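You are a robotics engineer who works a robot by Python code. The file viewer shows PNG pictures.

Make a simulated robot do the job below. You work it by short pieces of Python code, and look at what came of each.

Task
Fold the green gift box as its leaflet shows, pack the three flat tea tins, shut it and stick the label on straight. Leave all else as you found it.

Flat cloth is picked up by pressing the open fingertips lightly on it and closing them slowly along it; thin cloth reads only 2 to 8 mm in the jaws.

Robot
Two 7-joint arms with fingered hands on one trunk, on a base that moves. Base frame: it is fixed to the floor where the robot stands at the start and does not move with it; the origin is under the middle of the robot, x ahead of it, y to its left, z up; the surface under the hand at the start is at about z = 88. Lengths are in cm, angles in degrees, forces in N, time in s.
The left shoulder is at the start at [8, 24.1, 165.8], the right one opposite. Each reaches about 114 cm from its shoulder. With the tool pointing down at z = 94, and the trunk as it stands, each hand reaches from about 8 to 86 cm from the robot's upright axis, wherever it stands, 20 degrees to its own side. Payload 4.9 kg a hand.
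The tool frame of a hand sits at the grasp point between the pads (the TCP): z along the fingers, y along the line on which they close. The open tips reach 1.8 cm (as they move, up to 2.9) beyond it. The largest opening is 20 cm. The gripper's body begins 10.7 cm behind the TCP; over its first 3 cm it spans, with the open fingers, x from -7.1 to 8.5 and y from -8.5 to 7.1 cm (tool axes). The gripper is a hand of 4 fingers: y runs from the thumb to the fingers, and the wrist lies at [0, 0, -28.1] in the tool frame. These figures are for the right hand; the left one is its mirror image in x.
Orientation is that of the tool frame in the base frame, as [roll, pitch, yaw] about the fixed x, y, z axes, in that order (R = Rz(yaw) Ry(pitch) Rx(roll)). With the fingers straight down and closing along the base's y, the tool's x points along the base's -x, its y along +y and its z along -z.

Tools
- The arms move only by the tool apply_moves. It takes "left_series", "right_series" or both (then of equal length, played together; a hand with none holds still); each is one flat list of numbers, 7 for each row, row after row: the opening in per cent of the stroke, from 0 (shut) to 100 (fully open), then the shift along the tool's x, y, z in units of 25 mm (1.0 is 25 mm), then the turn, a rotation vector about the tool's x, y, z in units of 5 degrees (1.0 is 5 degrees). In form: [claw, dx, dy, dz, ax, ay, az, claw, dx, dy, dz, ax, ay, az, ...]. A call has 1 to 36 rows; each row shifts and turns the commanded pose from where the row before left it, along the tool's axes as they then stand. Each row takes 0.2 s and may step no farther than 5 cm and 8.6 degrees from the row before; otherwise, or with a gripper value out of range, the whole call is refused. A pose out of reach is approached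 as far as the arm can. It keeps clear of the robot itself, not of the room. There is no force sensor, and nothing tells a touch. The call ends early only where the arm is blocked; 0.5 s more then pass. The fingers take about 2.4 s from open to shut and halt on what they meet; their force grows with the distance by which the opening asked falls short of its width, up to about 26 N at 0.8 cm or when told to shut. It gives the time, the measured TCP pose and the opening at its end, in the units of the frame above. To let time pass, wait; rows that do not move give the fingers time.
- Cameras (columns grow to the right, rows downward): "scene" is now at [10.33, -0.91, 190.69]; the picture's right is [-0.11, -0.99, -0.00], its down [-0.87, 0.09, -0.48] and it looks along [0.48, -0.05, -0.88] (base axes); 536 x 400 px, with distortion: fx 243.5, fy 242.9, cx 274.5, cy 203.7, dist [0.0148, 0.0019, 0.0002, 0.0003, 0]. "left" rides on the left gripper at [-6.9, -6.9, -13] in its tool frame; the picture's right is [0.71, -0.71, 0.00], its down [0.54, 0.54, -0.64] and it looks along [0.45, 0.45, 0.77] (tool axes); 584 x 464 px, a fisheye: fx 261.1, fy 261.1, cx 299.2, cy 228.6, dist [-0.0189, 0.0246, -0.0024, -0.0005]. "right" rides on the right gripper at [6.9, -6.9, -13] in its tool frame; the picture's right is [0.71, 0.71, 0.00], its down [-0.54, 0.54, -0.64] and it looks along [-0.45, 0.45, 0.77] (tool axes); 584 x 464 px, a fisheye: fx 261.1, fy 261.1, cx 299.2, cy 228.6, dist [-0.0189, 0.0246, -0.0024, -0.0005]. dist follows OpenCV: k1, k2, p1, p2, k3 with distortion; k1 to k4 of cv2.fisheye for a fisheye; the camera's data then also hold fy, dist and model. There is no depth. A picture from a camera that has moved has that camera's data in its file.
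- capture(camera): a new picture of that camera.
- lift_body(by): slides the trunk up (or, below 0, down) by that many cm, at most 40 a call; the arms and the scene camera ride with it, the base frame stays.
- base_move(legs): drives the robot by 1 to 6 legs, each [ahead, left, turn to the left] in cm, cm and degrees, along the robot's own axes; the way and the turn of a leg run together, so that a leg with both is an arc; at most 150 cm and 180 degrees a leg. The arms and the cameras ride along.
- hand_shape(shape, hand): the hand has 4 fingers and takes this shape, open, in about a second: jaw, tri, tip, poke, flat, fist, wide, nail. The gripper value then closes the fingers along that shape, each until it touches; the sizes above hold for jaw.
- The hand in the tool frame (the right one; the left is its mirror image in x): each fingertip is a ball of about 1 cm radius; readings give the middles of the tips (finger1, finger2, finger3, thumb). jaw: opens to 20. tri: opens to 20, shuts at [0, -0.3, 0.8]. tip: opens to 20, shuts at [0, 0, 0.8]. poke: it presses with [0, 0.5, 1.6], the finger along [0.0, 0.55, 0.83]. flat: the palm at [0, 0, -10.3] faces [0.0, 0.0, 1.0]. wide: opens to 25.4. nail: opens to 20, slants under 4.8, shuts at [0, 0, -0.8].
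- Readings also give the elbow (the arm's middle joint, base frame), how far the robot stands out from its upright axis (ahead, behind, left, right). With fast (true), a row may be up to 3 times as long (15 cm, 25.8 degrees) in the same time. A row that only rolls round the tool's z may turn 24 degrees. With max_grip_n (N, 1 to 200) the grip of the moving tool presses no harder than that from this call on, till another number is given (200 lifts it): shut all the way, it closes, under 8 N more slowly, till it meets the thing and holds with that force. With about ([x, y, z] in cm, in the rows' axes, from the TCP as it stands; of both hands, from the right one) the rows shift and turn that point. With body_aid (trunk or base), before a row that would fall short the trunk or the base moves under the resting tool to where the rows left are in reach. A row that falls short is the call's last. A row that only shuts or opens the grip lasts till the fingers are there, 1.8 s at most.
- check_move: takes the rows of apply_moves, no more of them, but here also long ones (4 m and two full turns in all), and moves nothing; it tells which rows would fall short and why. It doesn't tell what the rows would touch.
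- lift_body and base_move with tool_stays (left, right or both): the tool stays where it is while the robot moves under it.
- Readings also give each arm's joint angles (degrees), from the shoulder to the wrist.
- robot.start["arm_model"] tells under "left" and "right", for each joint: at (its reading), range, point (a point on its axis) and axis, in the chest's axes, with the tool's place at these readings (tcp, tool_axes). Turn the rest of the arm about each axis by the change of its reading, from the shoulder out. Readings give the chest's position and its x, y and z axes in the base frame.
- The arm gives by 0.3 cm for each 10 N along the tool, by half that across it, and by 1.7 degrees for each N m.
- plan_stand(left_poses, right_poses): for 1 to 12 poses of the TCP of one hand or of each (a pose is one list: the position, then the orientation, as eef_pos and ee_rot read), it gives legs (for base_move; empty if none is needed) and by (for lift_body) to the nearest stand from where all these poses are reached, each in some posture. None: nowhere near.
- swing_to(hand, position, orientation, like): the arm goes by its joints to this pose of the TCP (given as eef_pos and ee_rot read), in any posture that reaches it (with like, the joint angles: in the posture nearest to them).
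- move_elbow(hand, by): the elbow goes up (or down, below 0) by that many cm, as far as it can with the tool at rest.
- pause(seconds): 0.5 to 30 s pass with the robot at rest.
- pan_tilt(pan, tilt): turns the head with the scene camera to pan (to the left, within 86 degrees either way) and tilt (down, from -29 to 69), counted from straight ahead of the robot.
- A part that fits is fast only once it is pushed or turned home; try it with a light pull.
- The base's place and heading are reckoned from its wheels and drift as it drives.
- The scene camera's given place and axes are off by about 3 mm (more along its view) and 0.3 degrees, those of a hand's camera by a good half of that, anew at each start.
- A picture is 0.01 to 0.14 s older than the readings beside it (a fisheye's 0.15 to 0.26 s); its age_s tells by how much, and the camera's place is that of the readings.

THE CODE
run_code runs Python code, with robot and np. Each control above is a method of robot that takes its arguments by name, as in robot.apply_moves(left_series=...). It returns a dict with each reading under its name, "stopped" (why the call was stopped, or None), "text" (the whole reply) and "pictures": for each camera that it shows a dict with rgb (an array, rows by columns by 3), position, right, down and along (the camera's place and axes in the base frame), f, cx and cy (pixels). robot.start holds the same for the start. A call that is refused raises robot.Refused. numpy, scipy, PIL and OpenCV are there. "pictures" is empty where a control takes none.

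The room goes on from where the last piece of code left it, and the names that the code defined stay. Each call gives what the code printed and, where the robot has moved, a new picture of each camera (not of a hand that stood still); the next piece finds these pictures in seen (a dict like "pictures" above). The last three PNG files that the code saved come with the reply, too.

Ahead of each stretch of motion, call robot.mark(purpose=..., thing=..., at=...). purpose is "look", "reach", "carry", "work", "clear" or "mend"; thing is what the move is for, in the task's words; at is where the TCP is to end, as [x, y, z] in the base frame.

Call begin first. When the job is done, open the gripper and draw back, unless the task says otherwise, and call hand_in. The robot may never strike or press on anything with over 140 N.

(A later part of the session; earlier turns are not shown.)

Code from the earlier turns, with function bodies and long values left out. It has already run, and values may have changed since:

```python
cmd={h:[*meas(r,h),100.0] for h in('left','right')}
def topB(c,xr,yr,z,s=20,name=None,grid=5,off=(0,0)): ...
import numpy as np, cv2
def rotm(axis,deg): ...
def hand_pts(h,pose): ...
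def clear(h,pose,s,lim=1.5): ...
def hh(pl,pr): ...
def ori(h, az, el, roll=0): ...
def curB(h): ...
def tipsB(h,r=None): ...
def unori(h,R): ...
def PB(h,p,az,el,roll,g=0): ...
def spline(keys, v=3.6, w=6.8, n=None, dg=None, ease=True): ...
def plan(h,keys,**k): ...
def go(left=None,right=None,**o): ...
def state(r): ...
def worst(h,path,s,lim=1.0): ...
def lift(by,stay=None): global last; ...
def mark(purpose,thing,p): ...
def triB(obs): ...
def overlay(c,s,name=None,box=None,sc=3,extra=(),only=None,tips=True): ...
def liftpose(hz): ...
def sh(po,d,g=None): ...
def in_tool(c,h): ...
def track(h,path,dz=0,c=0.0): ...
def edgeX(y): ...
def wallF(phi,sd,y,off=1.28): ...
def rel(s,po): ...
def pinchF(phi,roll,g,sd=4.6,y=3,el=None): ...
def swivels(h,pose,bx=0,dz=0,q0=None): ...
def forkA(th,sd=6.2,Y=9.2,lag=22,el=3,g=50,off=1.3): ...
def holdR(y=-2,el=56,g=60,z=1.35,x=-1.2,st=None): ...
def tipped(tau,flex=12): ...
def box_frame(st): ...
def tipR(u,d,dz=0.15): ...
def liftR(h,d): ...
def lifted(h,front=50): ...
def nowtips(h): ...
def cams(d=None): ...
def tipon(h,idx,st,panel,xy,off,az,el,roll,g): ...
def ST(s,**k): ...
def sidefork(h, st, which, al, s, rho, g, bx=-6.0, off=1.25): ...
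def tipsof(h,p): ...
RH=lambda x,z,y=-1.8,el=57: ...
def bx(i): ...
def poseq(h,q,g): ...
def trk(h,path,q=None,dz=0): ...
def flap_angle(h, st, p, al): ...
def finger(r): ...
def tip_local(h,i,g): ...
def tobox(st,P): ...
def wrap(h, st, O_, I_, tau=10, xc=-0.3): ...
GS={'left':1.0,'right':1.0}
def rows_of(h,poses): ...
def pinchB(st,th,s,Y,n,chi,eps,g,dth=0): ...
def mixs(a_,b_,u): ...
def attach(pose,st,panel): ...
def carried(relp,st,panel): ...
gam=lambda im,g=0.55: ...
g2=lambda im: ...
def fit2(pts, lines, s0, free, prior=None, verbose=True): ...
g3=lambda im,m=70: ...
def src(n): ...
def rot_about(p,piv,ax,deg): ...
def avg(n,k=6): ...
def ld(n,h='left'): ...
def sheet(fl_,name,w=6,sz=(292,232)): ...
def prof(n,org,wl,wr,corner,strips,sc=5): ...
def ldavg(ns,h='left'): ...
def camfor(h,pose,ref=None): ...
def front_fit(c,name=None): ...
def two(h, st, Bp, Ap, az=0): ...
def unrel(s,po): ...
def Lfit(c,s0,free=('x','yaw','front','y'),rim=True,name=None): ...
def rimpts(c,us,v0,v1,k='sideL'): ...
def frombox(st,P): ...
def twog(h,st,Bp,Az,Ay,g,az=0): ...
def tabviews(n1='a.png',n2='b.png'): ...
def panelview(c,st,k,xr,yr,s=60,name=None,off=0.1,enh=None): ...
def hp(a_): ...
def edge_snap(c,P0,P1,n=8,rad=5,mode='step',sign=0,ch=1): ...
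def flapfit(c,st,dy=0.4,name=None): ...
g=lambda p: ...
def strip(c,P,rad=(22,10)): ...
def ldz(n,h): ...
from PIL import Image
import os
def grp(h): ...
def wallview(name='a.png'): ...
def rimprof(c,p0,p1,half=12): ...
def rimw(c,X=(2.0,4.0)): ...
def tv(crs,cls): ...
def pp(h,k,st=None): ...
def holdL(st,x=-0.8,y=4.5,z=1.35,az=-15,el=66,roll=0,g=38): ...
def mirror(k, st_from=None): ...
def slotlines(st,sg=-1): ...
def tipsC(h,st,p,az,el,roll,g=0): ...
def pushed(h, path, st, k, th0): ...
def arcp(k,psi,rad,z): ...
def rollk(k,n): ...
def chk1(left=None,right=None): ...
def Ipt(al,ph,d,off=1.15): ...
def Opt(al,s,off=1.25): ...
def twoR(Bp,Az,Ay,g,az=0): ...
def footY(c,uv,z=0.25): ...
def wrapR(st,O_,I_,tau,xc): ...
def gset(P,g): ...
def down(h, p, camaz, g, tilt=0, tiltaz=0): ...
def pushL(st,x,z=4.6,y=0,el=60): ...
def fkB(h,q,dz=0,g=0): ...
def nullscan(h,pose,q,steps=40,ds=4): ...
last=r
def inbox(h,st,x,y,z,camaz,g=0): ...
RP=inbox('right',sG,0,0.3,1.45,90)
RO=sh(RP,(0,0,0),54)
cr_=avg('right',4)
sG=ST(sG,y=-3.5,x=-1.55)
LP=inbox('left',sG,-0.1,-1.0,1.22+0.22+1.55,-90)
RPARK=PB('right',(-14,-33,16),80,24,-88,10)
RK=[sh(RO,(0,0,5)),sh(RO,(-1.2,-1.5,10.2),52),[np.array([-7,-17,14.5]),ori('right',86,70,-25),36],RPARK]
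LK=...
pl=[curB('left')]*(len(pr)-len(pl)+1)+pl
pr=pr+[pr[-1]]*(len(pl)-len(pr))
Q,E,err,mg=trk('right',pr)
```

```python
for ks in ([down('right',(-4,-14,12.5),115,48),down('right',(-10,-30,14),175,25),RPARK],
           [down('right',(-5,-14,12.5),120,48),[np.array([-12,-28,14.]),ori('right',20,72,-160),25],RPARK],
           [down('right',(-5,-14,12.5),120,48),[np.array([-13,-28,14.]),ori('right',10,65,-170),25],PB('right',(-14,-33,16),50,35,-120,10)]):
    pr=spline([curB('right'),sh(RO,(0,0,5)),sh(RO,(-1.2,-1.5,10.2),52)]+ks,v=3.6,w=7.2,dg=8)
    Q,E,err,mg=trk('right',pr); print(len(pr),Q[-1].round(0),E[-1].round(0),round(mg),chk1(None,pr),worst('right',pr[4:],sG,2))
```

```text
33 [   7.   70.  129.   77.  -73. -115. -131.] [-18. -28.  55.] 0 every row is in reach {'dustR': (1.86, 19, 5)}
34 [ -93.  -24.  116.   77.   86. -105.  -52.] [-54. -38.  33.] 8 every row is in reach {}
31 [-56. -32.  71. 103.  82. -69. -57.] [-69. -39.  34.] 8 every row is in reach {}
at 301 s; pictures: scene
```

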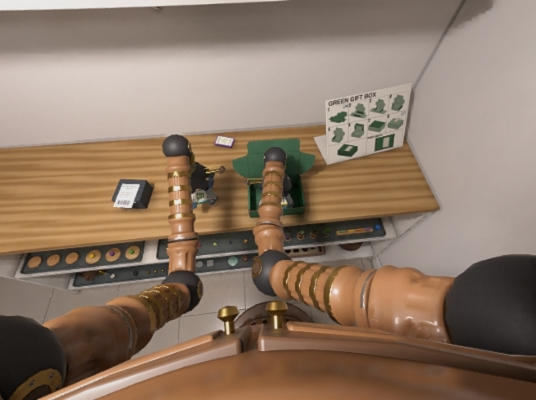

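```python
import time
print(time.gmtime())
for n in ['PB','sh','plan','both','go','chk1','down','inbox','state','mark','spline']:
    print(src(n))
state()
```

```text
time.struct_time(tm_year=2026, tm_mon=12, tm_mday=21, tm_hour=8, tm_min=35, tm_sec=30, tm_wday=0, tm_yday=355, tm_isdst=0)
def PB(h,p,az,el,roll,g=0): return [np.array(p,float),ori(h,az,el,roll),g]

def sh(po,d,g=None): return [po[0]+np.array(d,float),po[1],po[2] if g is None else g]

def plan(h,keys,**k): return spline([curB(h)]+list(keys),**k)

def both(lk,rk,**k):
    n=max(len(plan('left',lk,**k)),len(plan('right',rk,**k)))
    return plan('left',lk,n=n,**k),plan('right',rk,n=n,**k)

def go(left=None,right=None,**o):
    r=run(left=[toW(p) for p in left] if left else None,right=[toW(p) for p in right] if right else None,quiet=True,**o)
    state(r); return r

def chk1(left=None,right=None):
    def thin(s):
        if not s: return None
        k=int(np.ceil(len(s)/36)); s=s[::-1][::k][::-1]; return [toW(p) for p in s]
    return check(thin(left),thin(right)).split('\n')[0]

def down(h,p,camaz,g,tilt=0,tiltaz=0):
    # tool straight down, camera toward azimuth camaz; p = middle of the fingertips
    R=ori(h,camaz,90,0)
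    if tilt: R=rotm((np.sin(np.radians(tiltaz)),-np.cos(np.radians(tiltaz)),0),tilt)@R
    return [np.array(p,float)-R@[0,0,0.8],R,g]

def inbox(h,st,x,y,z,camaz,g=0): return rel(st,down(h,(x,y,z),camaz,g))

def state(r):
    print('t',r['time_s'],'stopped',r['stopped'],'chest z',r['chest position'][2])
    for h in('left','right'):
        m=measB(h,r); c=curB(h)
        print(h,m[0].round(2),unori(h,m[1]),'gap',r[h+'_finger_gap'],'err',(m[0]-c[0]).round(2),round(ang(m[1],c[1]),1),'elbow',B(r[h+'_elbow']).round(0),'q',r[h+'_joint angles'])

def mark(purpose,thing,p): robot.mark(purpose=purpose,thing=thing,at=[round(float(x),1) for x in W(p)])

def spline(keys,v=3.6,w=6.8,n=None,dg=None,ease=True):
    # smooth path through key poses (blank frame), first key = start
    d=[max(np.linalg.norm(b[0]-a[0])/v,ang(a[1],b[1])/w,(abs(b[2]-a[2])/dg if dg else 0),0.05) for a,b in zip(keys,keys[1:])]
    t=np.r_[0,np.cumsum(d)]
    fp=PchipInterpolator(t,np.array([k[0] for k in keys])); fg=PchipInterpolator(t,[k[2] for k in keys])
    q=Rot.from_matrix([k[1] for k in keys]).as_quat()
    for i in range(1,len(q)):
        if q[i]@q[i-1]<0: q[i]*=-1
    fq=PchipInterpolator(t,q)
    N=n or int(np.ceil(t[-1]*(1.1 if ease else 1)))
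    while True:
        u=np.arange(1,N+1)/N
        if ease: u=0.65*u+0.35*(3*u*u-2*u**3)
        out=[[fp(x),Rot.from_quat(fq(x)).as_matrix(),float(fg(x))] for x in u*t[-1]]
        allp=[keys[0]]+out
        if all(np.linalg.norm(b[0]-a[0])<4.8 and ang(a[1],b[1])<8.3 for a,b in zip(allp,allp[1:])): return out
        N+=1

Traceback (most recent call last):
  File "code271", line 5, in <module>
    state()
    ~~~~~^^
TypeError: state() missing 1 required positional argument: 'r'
at 301 s; pictures: none, as the robot has not moved
```

```python
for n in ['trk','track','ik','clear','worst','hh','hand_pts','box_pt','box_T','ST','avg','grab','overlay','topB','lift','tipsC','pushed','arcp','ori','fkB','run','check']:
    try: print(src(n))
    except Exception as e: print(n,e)
print(sG, GS, type(last))
state(last if isinstance(last,dict) else last)
```

```text
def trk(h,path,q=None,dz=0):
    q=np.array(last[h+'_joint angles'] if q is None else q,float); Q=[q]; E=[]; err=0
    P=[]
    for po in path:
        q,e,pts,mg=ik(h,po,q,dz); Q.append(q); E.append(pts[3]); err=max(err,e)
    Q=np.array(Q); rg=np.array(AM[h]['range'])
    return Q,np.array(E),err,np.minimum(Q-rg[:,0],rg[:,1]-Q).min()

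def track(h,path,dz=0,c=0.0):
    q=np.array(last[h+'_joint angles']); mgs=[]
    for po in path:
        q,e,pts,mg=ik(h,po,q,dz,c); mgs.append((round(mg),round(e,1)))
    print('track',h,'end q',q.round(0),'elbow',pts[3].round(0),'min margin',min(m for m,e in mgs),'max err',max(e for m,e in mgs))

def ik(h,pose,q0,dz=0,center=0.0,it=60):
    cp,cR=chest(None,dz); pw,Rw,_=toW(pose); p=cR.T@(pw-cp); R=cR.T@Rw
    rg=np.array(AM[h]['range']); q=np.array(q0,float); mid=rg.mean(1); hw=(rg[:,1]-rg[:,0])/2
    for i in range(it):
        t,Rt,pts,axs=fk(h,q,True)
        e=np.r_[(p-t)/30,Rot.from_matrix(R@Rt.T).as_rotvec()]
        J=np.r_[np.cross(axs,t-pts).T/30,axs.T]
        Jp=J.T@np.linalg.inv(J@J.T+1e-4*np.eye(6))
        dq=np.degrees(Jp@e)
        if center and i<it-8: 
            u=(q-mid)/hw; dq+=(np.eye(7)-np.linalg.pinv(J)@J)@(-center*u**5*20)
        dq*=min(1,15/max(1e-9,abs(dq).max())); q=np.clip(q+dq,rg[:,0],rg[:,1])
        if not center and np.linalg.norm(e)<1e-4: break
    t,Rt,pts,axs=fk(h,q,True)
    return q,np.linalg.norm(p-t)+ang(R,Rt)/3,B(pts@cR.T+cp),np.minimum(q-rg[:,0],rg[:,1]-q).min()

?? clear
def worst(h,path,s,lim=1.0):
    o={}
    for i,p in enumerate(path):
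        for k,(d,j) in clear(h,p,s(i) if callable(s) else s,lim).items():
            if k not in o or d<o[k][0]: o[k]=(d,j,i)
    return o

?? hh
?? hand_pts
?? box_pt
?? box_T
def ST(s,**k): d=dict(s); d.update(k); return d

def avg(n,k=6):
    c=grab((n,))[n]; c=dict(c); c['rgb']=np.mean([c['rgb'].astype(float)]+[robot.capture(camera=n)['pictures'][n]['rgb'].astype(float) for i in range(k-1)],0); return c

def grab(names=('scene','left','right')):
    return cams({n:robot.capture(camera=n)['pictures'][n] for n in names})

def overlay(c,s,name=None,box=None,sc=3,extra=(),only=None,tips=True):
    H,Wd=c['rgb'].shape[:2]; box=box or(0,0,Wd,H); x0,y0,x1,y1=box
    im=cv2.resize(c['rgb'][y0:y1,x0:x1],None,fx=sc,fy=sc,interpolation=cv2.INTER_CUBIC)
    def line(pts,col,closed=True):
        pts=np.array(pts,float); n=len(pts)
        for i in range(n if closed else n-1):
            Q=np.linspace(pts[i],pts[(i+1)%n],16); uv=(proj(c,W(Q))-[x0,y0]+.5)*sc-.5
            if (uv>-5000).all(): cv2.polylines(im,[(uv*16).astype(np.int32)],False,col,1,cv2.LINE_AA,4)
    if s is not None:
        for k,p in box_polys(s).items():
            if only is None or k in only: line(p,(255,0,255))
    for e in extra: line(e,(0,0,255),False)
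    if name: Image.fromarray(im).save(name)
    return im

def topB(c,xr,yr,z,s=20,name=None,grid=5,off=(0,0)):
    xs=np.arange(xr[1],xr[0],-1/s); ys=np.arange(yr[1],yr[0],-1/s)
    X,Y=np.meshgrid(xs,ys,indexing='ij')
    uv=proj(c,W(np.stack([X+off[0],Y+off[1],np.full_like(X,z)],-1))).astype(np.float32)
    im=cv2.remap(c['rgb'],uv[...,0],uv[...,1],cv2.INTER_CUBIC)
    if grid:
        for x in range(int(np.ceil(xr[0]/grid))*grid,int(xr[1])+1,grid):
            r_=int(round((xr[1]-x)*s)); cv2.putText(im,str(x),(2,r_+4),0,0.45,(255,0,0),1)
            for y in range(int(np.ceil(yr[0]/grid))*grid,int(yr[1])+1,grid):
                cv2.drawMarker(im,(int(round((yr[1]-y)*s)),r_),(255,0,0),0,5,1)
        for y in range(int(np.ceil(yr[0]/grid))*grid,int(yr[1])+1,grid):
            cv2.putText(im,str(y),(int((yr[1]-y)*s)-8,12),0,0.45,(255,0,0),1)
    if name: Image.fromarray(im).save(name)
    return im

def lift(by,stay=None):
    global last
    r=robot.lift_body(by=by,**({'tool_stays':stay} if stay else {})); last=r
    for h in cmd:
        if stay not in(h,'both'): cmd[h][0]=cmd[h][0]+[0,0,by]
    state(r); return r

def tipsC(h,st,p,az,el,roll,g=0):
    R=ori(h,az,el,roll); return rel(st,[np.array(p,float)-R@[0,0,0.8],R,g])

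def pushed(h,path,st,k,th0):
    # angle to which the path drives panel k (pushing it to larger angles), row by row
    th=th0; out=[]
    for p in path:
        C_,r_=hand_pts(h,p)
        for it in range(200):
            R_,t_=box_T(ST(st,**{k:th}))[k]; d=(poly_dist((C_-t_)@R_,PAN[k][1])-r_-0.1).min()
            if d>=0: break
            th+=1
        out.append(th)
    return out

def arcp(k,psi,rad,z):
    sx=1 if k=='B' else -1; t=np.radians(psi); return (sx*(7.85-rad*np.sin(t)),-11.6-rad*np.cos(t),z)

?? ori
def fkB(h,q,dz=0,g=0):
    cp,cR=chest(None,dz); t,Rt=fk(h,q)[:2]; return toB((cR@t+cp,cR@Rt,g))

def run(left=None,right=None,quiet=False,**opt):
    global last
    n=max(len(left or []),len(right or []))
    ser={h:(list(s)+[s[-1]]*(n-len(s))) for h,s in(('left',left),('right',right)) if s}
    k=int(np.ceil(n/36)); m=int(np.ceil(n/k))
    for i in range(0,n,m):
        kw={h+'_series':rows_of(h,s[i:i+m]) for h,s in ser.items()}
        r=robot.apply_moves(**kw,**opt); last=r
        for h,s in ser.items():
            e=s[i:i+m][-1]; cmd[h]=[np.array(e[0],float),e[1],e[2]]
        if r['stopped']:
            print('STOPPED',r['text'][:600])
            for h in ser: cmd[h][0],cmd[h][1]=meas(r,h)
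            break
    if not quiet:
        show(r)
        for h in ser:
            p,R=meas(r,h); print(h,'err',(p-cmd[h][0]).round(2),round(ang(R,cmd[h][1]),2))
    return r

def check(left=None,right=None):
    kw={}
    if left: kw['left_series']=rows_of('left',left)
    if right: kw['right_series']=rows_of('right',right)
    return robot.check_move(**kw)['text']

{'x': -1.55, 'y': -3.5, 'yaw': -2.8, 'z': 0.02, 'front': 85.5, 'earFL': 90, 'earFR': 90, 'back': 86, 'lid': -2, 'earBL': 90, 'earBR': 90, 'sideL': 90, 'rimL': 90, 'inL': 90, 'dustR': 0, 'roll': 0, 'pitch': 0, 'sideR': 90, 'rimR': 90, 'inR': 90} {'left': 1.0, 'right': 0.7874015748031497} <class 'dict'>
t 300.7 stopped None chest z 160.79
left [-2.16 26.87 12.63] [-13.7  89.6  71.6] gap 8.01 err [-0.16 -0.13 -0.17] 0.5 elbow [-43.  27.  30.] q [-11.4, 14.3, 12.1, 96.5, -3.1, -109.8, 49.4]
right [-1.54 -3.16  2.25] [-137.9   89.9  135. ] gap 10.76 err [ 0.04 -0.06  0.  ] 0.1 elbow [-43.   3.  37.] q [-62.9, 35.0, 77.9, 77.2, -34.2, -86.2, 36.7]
at 301 s; pictures: none, as the robot has not moved
```

```python
RO=curB('right'); print(RO[0],unori('right',RO[1]),RO[2]); print(curB('left')[0],curB('left')[2])
PARK=PB('right',(-15,-33,21),50,35,-120,10)
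RK=[sh(RO,(0,0,5)), sh(RO,(-1.2,-1.5,10.2),52), down('right',(-5,-14,13.5),120,48), [np.array((-13,-28,17.)),ori('right',10,65,-170),25], PARK]
LP=inbox('left',sG,-0.1,-1.0,2.99,-90)
LK=[down('left',(-2.6,18,12.2),-89,0), inbox('left',sG,-0.8,4,12,-90), inbox('left',sG,-0.2,-0.8,8.5,-90), sh(LP,(0,0,1.2))]
Rp=plan('right',RK); Lp=plan('left',LK)
print(len(Rp),len(Lp))
print(worst('right',Rp,sG,2.0))
Q,E,err,mg=trk('right',Rp); print(Q[::3].round(0),E[-1].round(0),err,mg)
print(chk1(None,Rp))
Q,E,err,mg=trk('left',Lp); print(Q[-1].round(0),E[-1].round(0),err,mg)
for dly in (4,6,8,10):
    L2=[curB('left')]*dly+Lp
    n=max(len(L2),len(Rp)); L2=L2+[L2[-1]]*(n-len(L2)); R2=Rp+[Rp[-1]]*(n-len(Rp))
    print(dly,n,[round(float(hh(a,b) if np.isscalar(hh(a,b)) else hh(a,b)[0]),1) for a,b in zip(L2,R2)])
```

```text
[-1.58534507 -3.10035816  2.25      ] [87.2 90.   0. ] 54
[-2.  27.  12.8] 0.0
31 12
{'front': (1.18, 35, 0), 'back': (1.25, 8, 0), 'lid': (1.07, 5, 0)}
[[ -63.   35.   78.   77.  -34.  -86.   37.]
 [ -64.   37.   77.   84.  -36.  -93.   35.]
 [ -66.   36.   77.   93.  -35. -100.   29.]
 [ -62.   31.   74.   97.  -31. -104.    9.]
 [ -59.   26.   71.  101.  -26. -108.  -11.]
 [ -63.   14.   71.  110.  -16. -107.  -27.]
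 [ -73.  -12.   70.  120.    8.  -99.  -26.]
 [ -65.  -26.   62.  125.   21.  -86.  -31.]
 [ -59.  -30.   63.  125.   34.  -81.  -37.]
 [ -54.  -31.   68.  120.   55.  -76.  -45.]
 [ -51.  -29.   73.  113.   73.  -77.  -51.]] [-69. -37.  33.] 6.289963698786181e-07 6.701809988513773
every row is in reach
[-32.  27.   3.  66.  -1. -93.  73.] [-37.  17.  35.] 1.213917827341808e-07 4.871672115906733
4 31 [10.1, 8.9, 8.0, 7.9, 6.4, 4.9, 3.4, 2.4, 2.2, 2.2, 0.2, -1.0, -1.4, 0.3, 1.2, 1.7, 2.8, 4.2, 5.9, 7.5, 9.1, 10.4, 11.6, 12.9, 14.1, 15.2, 16.0, 16.7, 17.4, 18.0, 18.5]
6 31 [10.1, 8.9, 8.0, 7.9, 8.7, 9.9, 9.2, 8.5, 8.0, 7.7, 7.2, 5.2, 3.5, 2.2, 1.9, 1.7, 2.2, 4.2, 5.9, 7.5, 9.1, 10.4, 11.6, 12.9, 14.1, 15.2, 16.0, 16.7, 17.4, 18.0, 18.5]
8 31 [10.1, 8.9, 8.0, 7.9, 8.7, 9.9, 11.5, 13.5, 13.7, 13.6, 13.1, 11.9, 10.1, 8.7, 6.8, 6.0, 5.2, 3.8, 5.4, 7.5, 9.1, 10.4, 11.6, 12.9, 14.1, 15.2, 16.0, 16.7, 17.4, 18.0, 18.5]
10 31 [10.1, 8.9, 8.0, 7.9, 8.7, 9.9, 11.5, 13.5, 15.9, 18.5, 18.7, 17.8, 16.4, 15.1, 13.8, 11.9, 10.8, 9.4, 7.6, 7.1, 8.7, 10.4, 11.6, 12.9, 14.1, 15.2, 16.0, 16.7, 17.4, 18.0, 18.5]
at 301 s; pictures: scene
```

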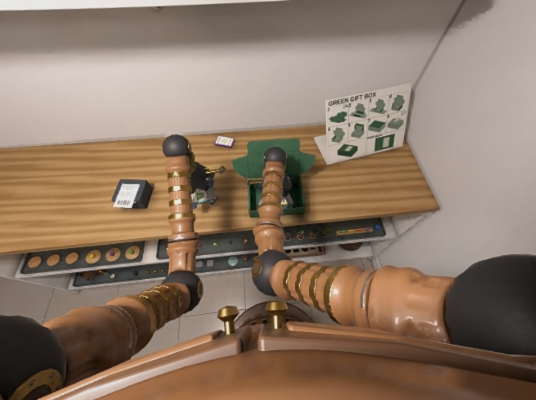

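```python
dly=11
L2=[curB('left')]*dly+plan('left',LK,n=len(Rp)-dly-4)
mark('clear','thyme tea tin',PARK[0])
r=go(None,Rp[:dly])
mark('carry','mint tea tin',LP[0])
r=go(L2[dly:],Rp[dly:])
cL=avg('left',4); cS=avg('scene',4)
Image.fromarray(cL['rgb'].astype(np.uint8)).resize((1168,928)).save('a.png')
im=overlay(dict(cS,rgb=cS['rgb'].astype(np.uint8)),sG,'b.png',box=(180,110,380,260),sc=5)
```

```text
t 303.5 stopped None chest z 160.88
left [-2.17 26.83 12.64] [-13.7  89.6  71.6] gap 8.01 err [-0.17 -0.17 -0.16] 0.5 elbow [-43.  27.  30.] q [-11.4, 14.3, 12.1, 96.4, -3.1, -109.7, 49.4]
right [ -5.08 -13.9   14.39] [-59.8  89.9 180. ] gap 9.54 err [-0.07  0.13  0.08] 0.2 elbow [-44.  -2.  34.] q [-60.6, 27.1, 71.8, 100.7, -27.0, -107.6, -4.3]
t 308.5 stopped None chest z 160.78
left [-1.68 -4.53  4.79] [ 32.5  89.4 125.5] gap 8.01 err [ 0.02 -0.03 -0.2 ] 0.6 elbow [-38.  17.  35.] q [-31.6, 26.3, 2.3, 67.5, -1.4, -93.3, 72.5]
right [-14.98 -32.95  21.03] [  49.7   35.1 -120.3] gap 2.15 err [0.02 0.05 0.03] 0.3 elbow [-68. -35.  31.] q [-47.3, -24.7, 73.9, 111.7, 75.3, -81.8, -53.0]
at 309 s; pictures: scene, right, left, a.png, b.png
```

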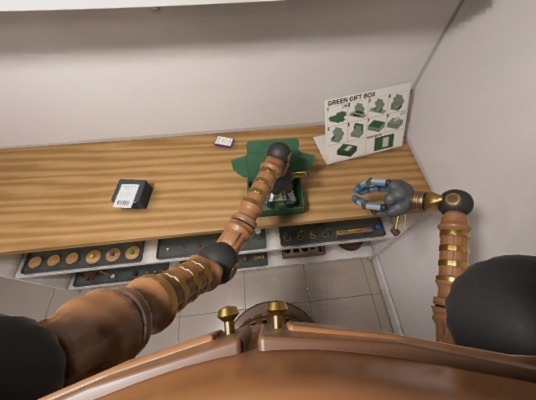

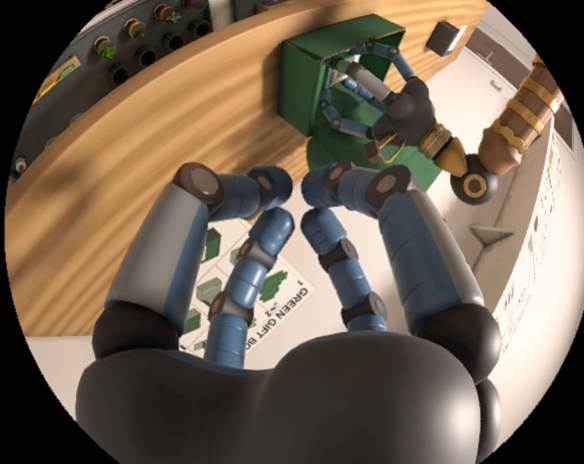

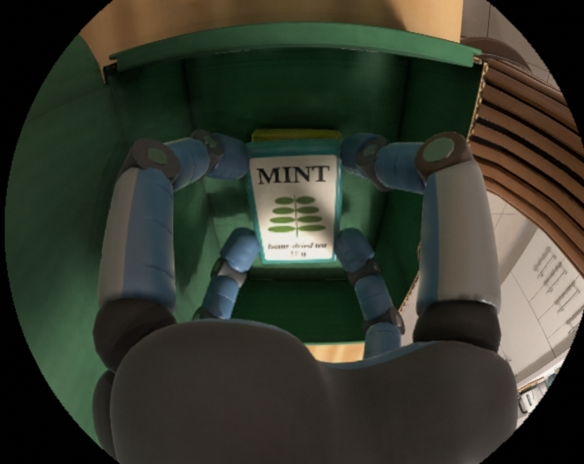

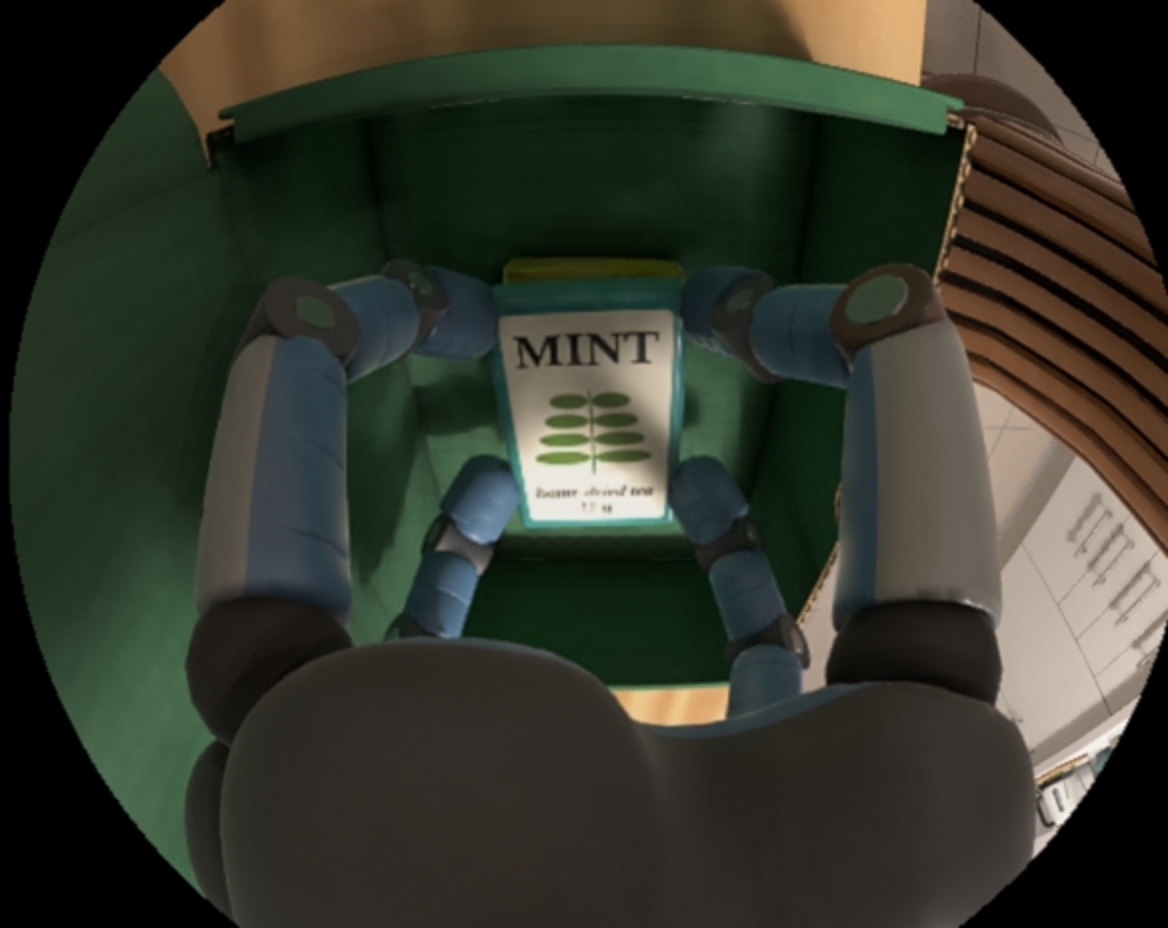

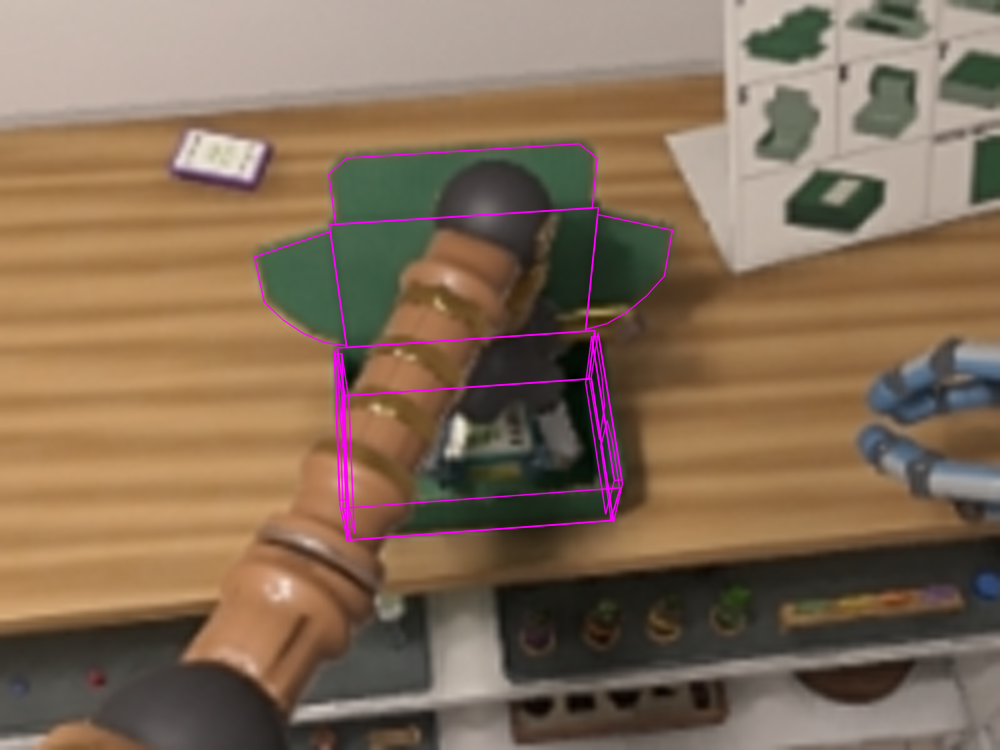

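```python
mark('carry','mint tea tin',LP[0])
LPd=sh(LP,(0,0,0.1))
r=go([sh(LPd,(0,0,0.5)),LPd,LPd])
mark('clear','mint tea tin',LP[0])
r=go([sh(LPd,(0,0,0),54)]*2)
cL=avg('left',3)
Image.fromarray(cL['rgb'].astype(np.uint8)).resize((1168,928)).save('a.png')
for g in (50,54,58):
    p=down('left',(37.3,18.3,1.2),-108,g); C_,r_=hand_pts('left',p); print(g,(C_[:,0]+r_).max(), C_[np.argmax(C_[:,0]+r_)])
```

```text
t 309.2 stopped None chest z 160.78
left [-1.79 -4.6   3.73] [ 30.7  89.5 123.7] gap 8.01 err [-0.09 -0.11 -0.16] 0.5 elbow [-38.  17.  35.] q [-31.6, 26.3, 2.3, 66.1, -1.4, -91.9, 72.5]
right [-14.98 -32.94  21.04] [  49.7   35.1 -120.3] gap 2.1 err [0.02 0.06 0.04] 0.3 elbow [-68. -35.  31.] q [-47.3, -24.7, 73.9, 111.7, 75.3, -81.9, -53.0]
t 310.8 stopped None chest z 160.78
left [-1.79 -4.61  3.75] [ 32.5  89.4 125.5] gap 10.79 err [-0.09 -0.12 -0.14] 0.6 elbow [-38.  17.  35.] q [-31.6, 26.2, 2.3, 66.1, -1.4, -91.9, 72.5]
right [-14.98 -32.94  21.04] [  49.7   35.1 -120.3] gap 2.1 err [0.02 0.06 0.04] 0.3 elbow [-68. -35.  31.] q [-47.3, -24.7, 74.0, 111.7, 75.3, -81.9, -53.0]
50 46.050673045467725 [44.90067305 22.17273635  7.36521739]
54 46.112656108019955 [44.96265611 22.2043183   7.4       ]
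58 46.17463917057219 [45.02463917 22.23590025  7.43478261]
at 311 s; pictures: scene, left, a.png
```

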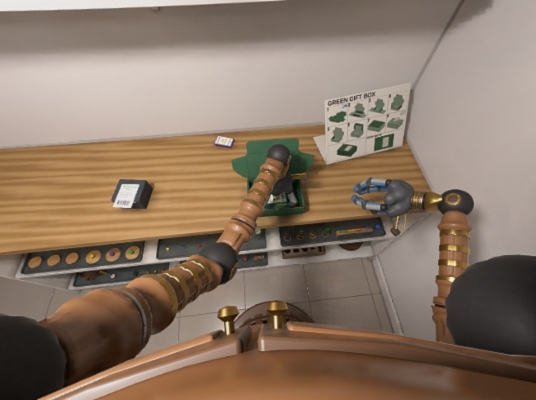

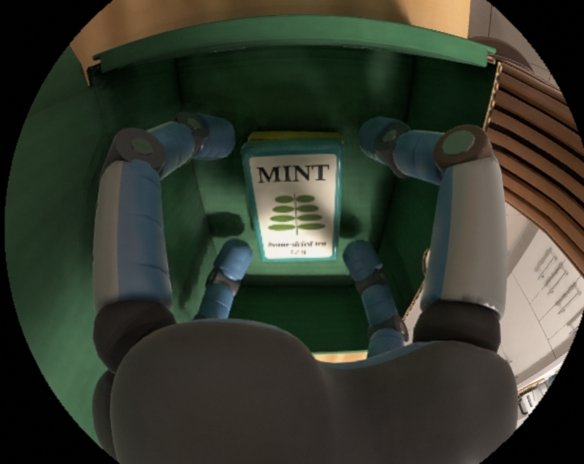

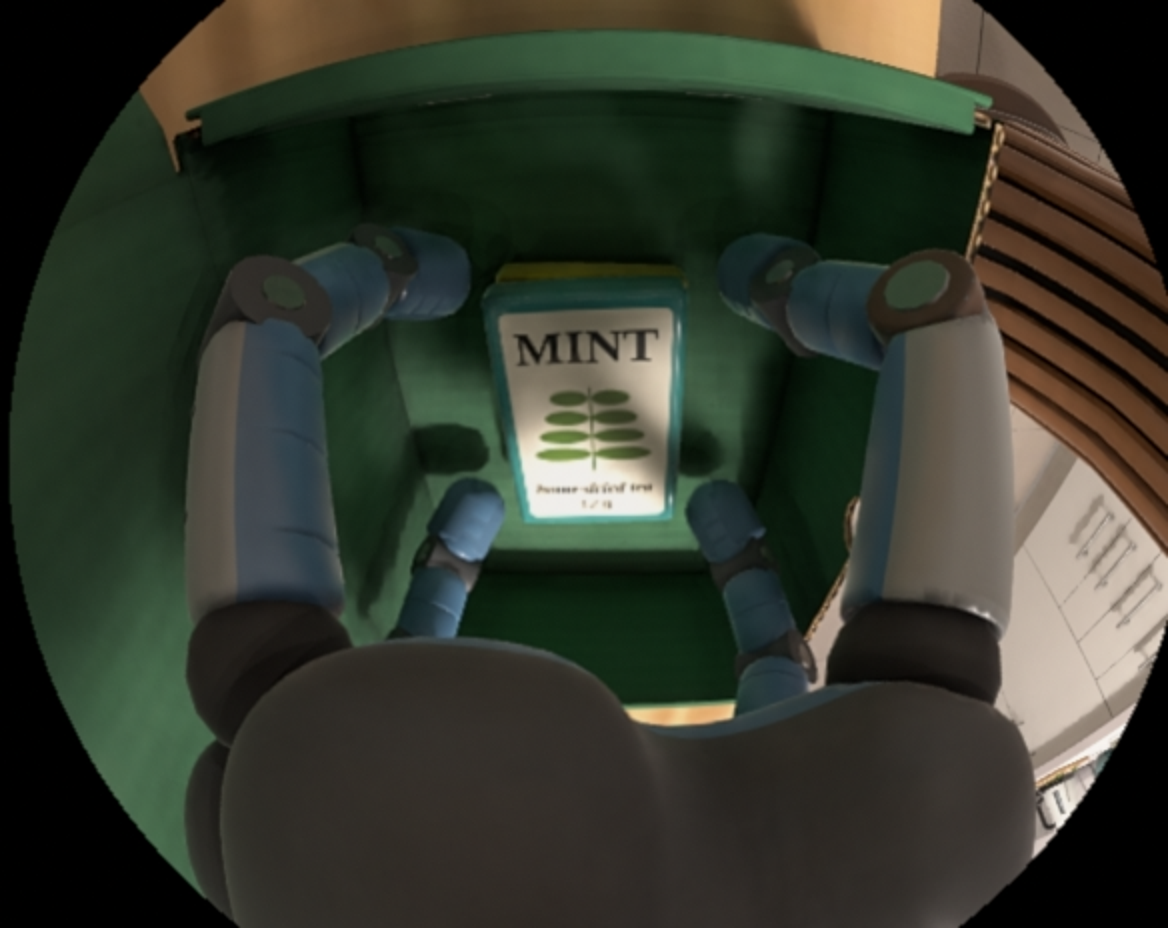

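```python
print({k:v for k,v in last.items() if k not in('text','pictures') and not k.startswith(('left','right'))})
LO=curB('left')
for adv in (16,18,20):
  for dz in (-6,-9,-12,-15):
    path=plan('left',[sh(LO,(0,0,6)),down('left',(-1.5,3,13.5),-95,56),down('left',(1,22,15),-104,58),down('left',(35-adv,24,11-dz),-108,58)])
    Q,E,err,mg=trk('left',path)
    p2=spline([sh(path[-1],(0,0,dz)),down('left',(36.8-adv,18.3,9),-108,58),down('left',(37.3-adv,18.3,1.2),-108,58,4,0)])
    Q2,E2,err2,mg2=trk('left',p2,Q[-1],dz)
    print(adv,dz,round(err,2),round(mg),round(err2,2),round(mg2),Q2[-1].round(0),(E2[-1]+[adv,0,0]).round(0))
p=down('left',(37.3,18.3,1.2),-108,58,4,0); print(p[1][:,2])
```

```text
{'stopped': None, 'time_s': 310.8, 'trunk travel left (down, up)': [-62.6, 21.4], 'robot x, y, heading': [4.91, -10.12, 12.2], 'stands out': [73.0, 30.0, 34.5, 61.8], 'chest position': [5.37, -10.41, 160.78], 'chest axes': [[0.978, 0.2088, -0.0028], [-0.2088, 0.978, 0.0021], [0.0032, -0.0014, 1.0]], 'head pan, tilt': [-6.2, 60.8]}
16 -6 0.0 3 0.0 15 [ -8.  56.   5.  17.  -5. -70.  34.] [-3. 23. 46.]
16 -9 0.0 3 0.0 15 [ -8.  51.   5.  31.  -4. -79.  34.] [-5. 23. 39.]
16 -12 0.0 3 0.0 11 [ -9.  50.   5.  39.  -4. -85.  34.] [-6. 23. 35.]
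16 -15 0.0 3 0.0 8 [ -9.  49.   5.  44.  -4. -89.  33.] [-6. 23. 32.]
18 -6 0.0 3 0.0 16 [ -9.  47.   5.  35.  -4. -78.  34.] [-5. 23. 40.]
18 -9 0.0 3 0.0 12 [ -9.  46.   5.  42.  -4. -84.  34.] [-6. 23. 36.]
18 -12 0.0 3 0.0 8 [ -9.  45.   5.  48.  -4. -89.  34.] [-6. 23. 32.]
18 -15 0.0 2 0.0 5 [ -9.  45.   5.  52.  -4. -93.  33.] [-6. 23. 29.]
20 -6 0.0 3 0.0 13 [ -9.  42.   5.  45.  -4. -83.  34.] [-5. 23. 36.]
20 -9 0.0 3 0.0 9 [-10.  41.   5.  50.  -4. -88.  34.] [-6. 23. 33.]
20 -12 0.0 3 0.0 6 [-10.  41.   5.  55.  -4. -92.  34.] [-6. 23. 30.]
20 -15 0.0 2 0.0 3 [-10.  41.   5.  58.  -4. -96.  34.] [-6. 23. 27.]
[ 6.97564737e-02 -5.82354159e-17 -9.97564050e-01]
at 311 s; pictures: none, as the robot has not moved
```

```python
LK=[sh(LO,(0,0,5.5)),down('left',(-2.2,1.5,13),-95,56),down('left',(-2,16,15),-102,58),down('left',(5,28,19),-108,58)]
Lp=plan('left',LK); print(len(Lp),worst('left',Lp,sG,2.5)); print(chk1(Lp))
Q,E,err,mg=trk('left',Lp); print(Q[::2].round(0))
for adv in range(0,19,3): print(adv,clear('left',sh(Lp[-1],(adv,0,0)),sG,5),clear('right',sh(curB('right'),(adv,0,0)),sG,8))
C_,r_=hand_pts('right',sh(curB('right'),(18,0,-7))); print((C_[:,0]+r_).max(),(C_[:,2]-r_).min(),(C_[:,1]-r_).min())
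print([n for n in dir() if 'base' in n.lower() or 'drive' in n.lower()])
```

```text
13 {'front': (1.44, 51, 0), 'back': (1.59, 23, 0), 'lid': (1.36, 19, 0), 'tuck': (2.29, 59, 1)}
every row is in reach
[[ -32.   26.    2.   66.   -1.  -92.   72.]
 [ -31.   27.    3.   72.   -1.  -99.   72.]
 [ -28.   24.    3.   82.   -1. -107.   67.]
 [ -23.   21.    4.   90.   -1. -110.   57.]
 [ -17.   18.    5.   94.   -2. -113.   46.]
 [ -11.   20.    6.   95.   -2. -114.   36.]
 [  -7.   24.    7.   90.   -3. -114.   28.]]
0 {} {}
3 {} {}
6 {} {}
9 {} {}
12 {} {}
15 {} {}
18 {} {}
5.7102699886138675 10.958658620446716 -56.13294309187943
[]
at 311 s; pictures: scene
```

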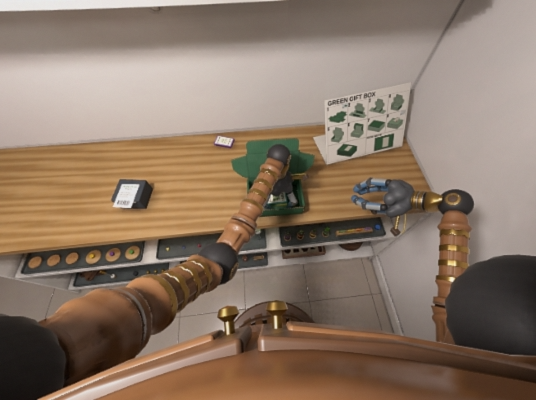

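```python
def drive(legs,stay=None):
    global last
    x0,y0,h0=last['robot x, y, heading']
    r=robot.base_move(legs=legs,**({'tool_stays':stay} if stay else {})); last=r
    x1,y1,h1=r['robot x, y, heading']; Rz_=rotm((0,0,1),h1-h0)
    for h in cmd:
        if stay not in(h,'both'):
            cmd[h][0]=Rz_@(cmd[h][0]-[x0,y0,0])+[x1,y1,0]; cmd[h][1]=Rz_@cmd[h][1]
    print(r['robot x, y, heading']); state(r); return r
mark('reach','purple tea tin',(23,28,12))
r=go(Lp)
if not r['stopped']:
    r=drive([[18,0,0]])
    if not r['stopped']: r=lift(-7)
cL=avg('left',4); cS=avg('scene',4)
Image.fromarray(cL['rgb'].astype(np.uint8)).resize((1168,928)).save('a.png')
im=overlay(dict(cS,rgb=cS['rgb'].astype(np.uint8)),sG,'b.png',box=(150,110,400,330),sc=4)
```

```text
t 313.9 stopped None chest z 160.67
left [ 4.88 27.9  19.74] [ 45.3  89.7 153.4] gap 11.46 err [-0.12 -0.1  -0.06] 0.3 elbow [-35.  27.  34.] q [-5.1, 25.6, 6.9, 89.8, -3.5, -114.8, 25.5]
right [-14.94 -32.93  21.03] [  49.7   35.  -120.2] gap 2.1 err [0.06 0.07 0.03] 0.2 elbow [-68. -35.  31.] q [-47.3, -24.7, 74.1, 111.5, 75.5, -81.9, -53.2]
[22.33, -6.66, 12.2]
t 316.1 stopped None chest z 160.65
left [22.9  27.72 19.66] [ 26.9  89.5 135. ] gap 11.46 err [ 0.15  0.33 -0.14] 0.5 elbow [-17.  27.  34.] q [-5.2, 25.5, 6.9, 89.9, -3.4, -114.6, 25.5]
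right [  3.12 -33.17  20.95] [  50.    35.2 -119.9] gap 2.1 err [ 0.37  0.44 -0.05] 0.3 elbow [-50. -35.  32.] q [-47.7, -24.7, 74.4, 111.5, 75.4, -82.1, -52.8]
t 317.6 stopped None chest z 153.84
left [22.57 27.76 12.78] [ 26.9  89.4 135. ] gap 11.46 err [-0.18  0.37 -0.02] 0.6 elbow [-17.  27.  28.] q [-5.3, 25.5, 7.2, 90.0, -3.5, -114.6, 25.3]
right [  2.96 -33.23  14.1 ] [  49.9   35.1 -119.9] gap 2.1 err [0.21 0.38 0.1 ] 0.2 elbow [-50. -35.  25.] q [-47.6, -24.6, 74.4, 111.5, 75.4, -82.2, -52.8]
at 318 s; pictures: scene, right, left, a.png, b.png
```

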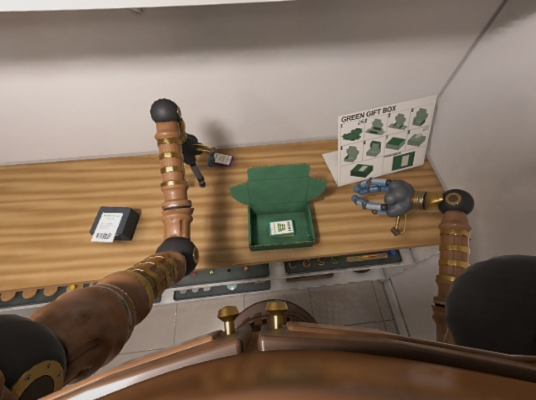

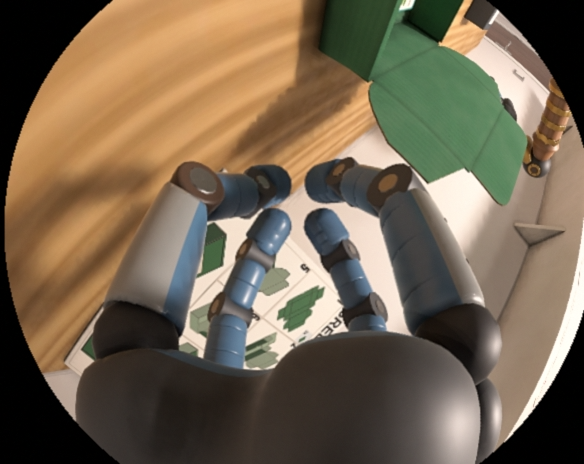

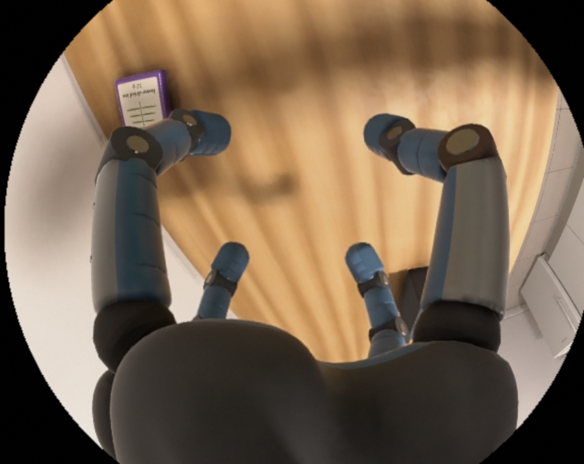

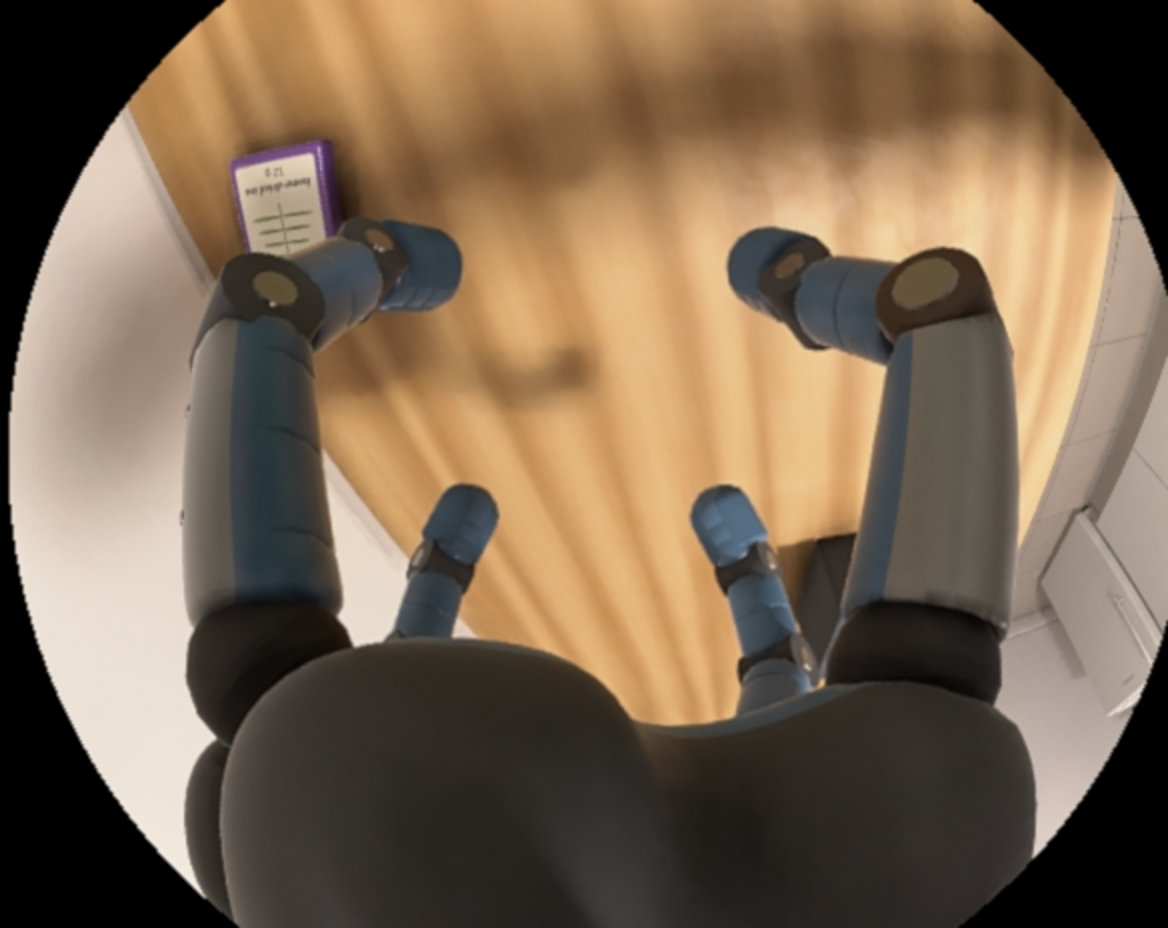

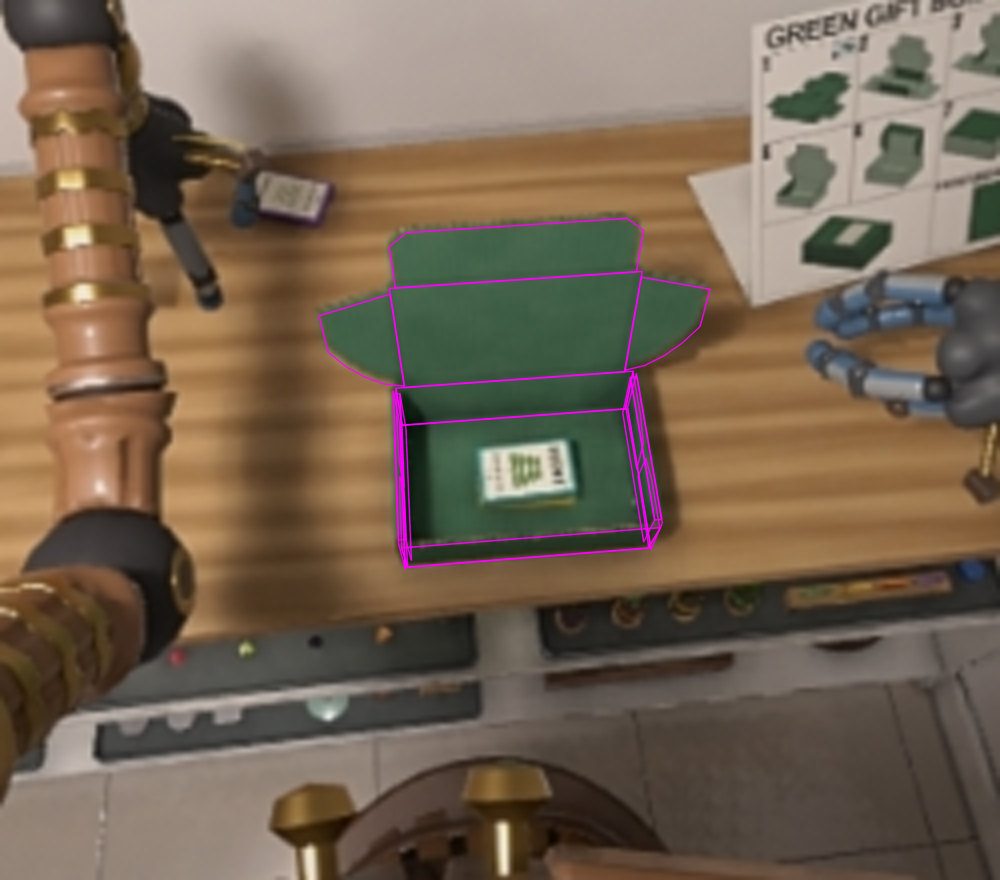

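```python
cLu=dict(cL,rgb=cL['rgb'].astype(np.uint8)); cSu=dict(cS,rgb=cS['rgb'].astype(np.uint8))
a=topB(cLu,(26,52),(4,36),1.5,s=22,grid=2); b=topB(cLu,(26,52),(4,36),0,s=22,grid=2)
Image.fromarray(np.hstack([a,b])).save('a.png')
a=topB(cSu,(26,52),(4,36),1.5,s=22,grid=2); b=topB(cSu,(26,52),(4,36),0,s=22,grid=2)
Image.fromarray(np.hstack([a,b])).save('b.png')
```

```text
at 318 s; pictures: a.png, b.png
```

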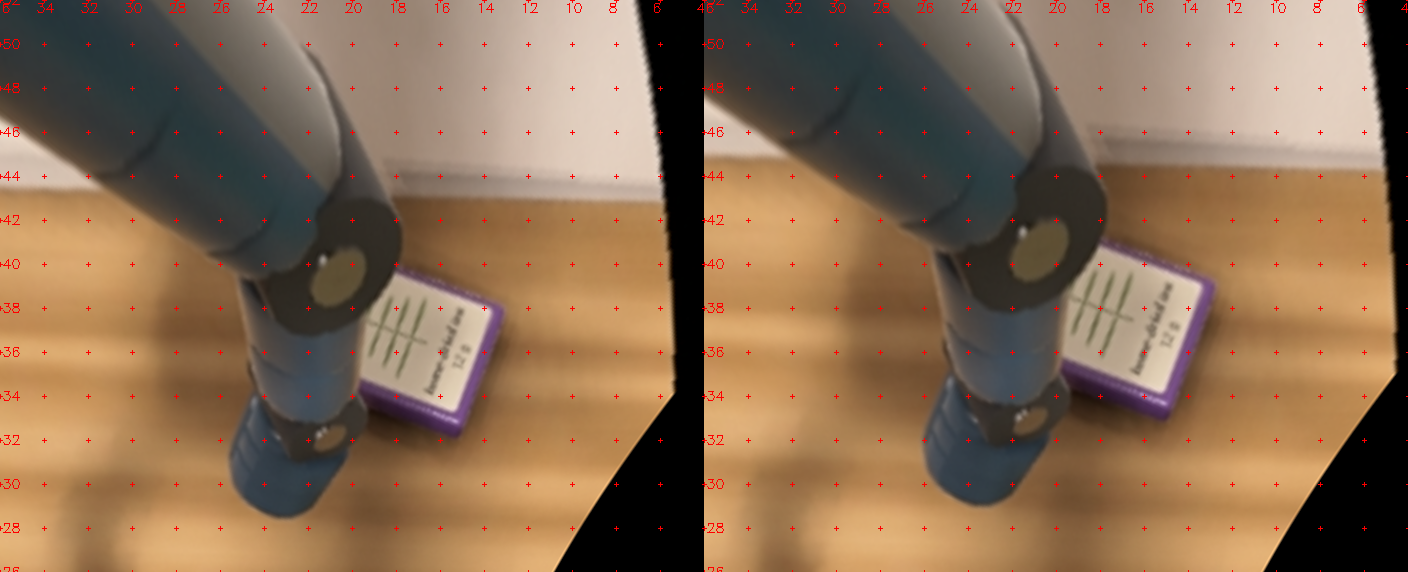

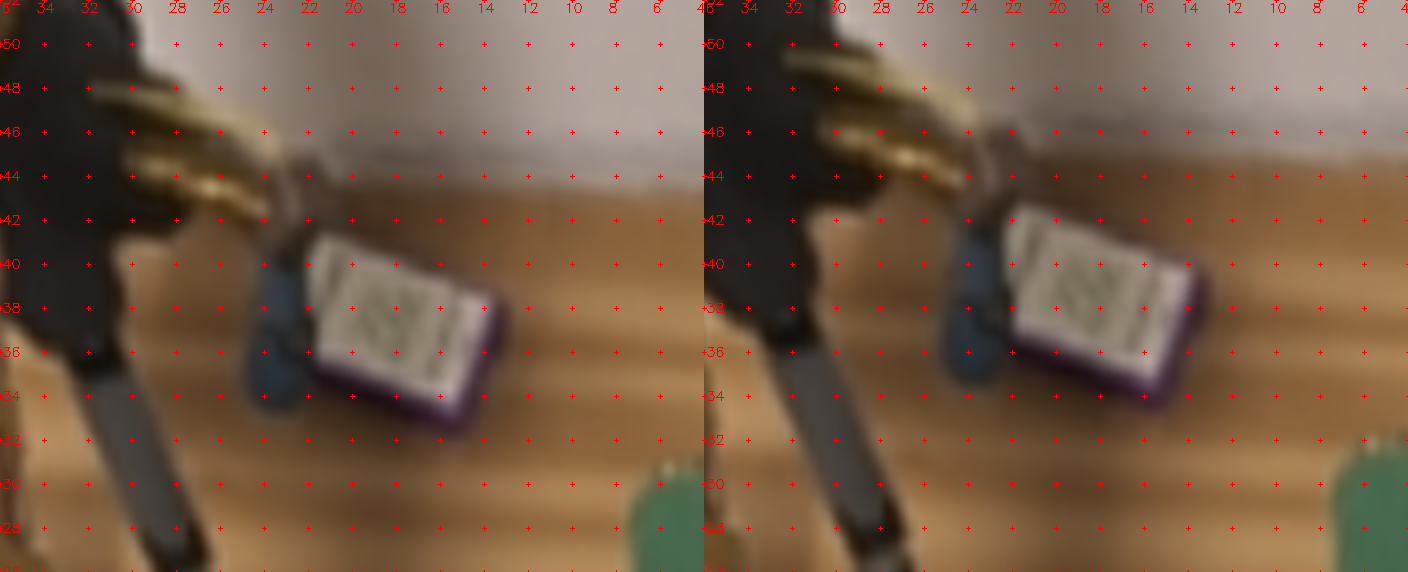

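```python
PRE=down('left',(34.9,17.8,7),-102,60,4,0)
C_,r_=hand_pts('left',PRE); print((C_[:,0]+r_).max())
Lp=plan('left',[down('left',(30,22.5,11),-104,59,2,0),PRE]); print(len(Lp),worst('left',Lp,sG,4),chk1(Lp+[down('left',(36.3,17.8,1.4),-102,60,4,0)]))
Q,E,err,mg=trk('left',Lp); print(Q[-1].round(0),E[-1].round(0),mg)
mark('reach','purple tea tin',(36.3,17.8,2))
r=go(Lp)
cL=avg('left',4); cLu=dict(cL,rgb=cL['rgb'].astype(np.uint8))
a=topB(cLu,(26,52),(4,32),1.5,s=24,grid=2); b=topB(cLu,(26,52),(4,32),0,s=24,grid=2)
Image.fromarray(np.hstack([a,b])).save('a.png')
```

```text
42.89616810069488
6 {} every row is in reach
[-11.  41.   7.  56.  -5. -93.  39.] [-8. 23. 35.] 0.4000000000000057
t 319.2 stopped None chest z 153.73
left [34.9  18.08  7.86] [  5.   85.9 107.2] gap 11.92 err [0.06 0.28 0.06] 0.4 elbow [-9. 23. 34.] q [-10.9, 39.9, 6.7, 58.7, -5.2, -94.2, 38.9]
right [  2.98 -33.25  14.06] [  50.    35.2 -119.8] gap 2.1 err [0.23 0.36 0.06] 0.3 elbow [-50. -35.  25.] q [-47.4, -24.6, 74.2, 111.6, 75.4, -82.1, -52.8]
at 319 s; pictures: scene, left, a.png
```

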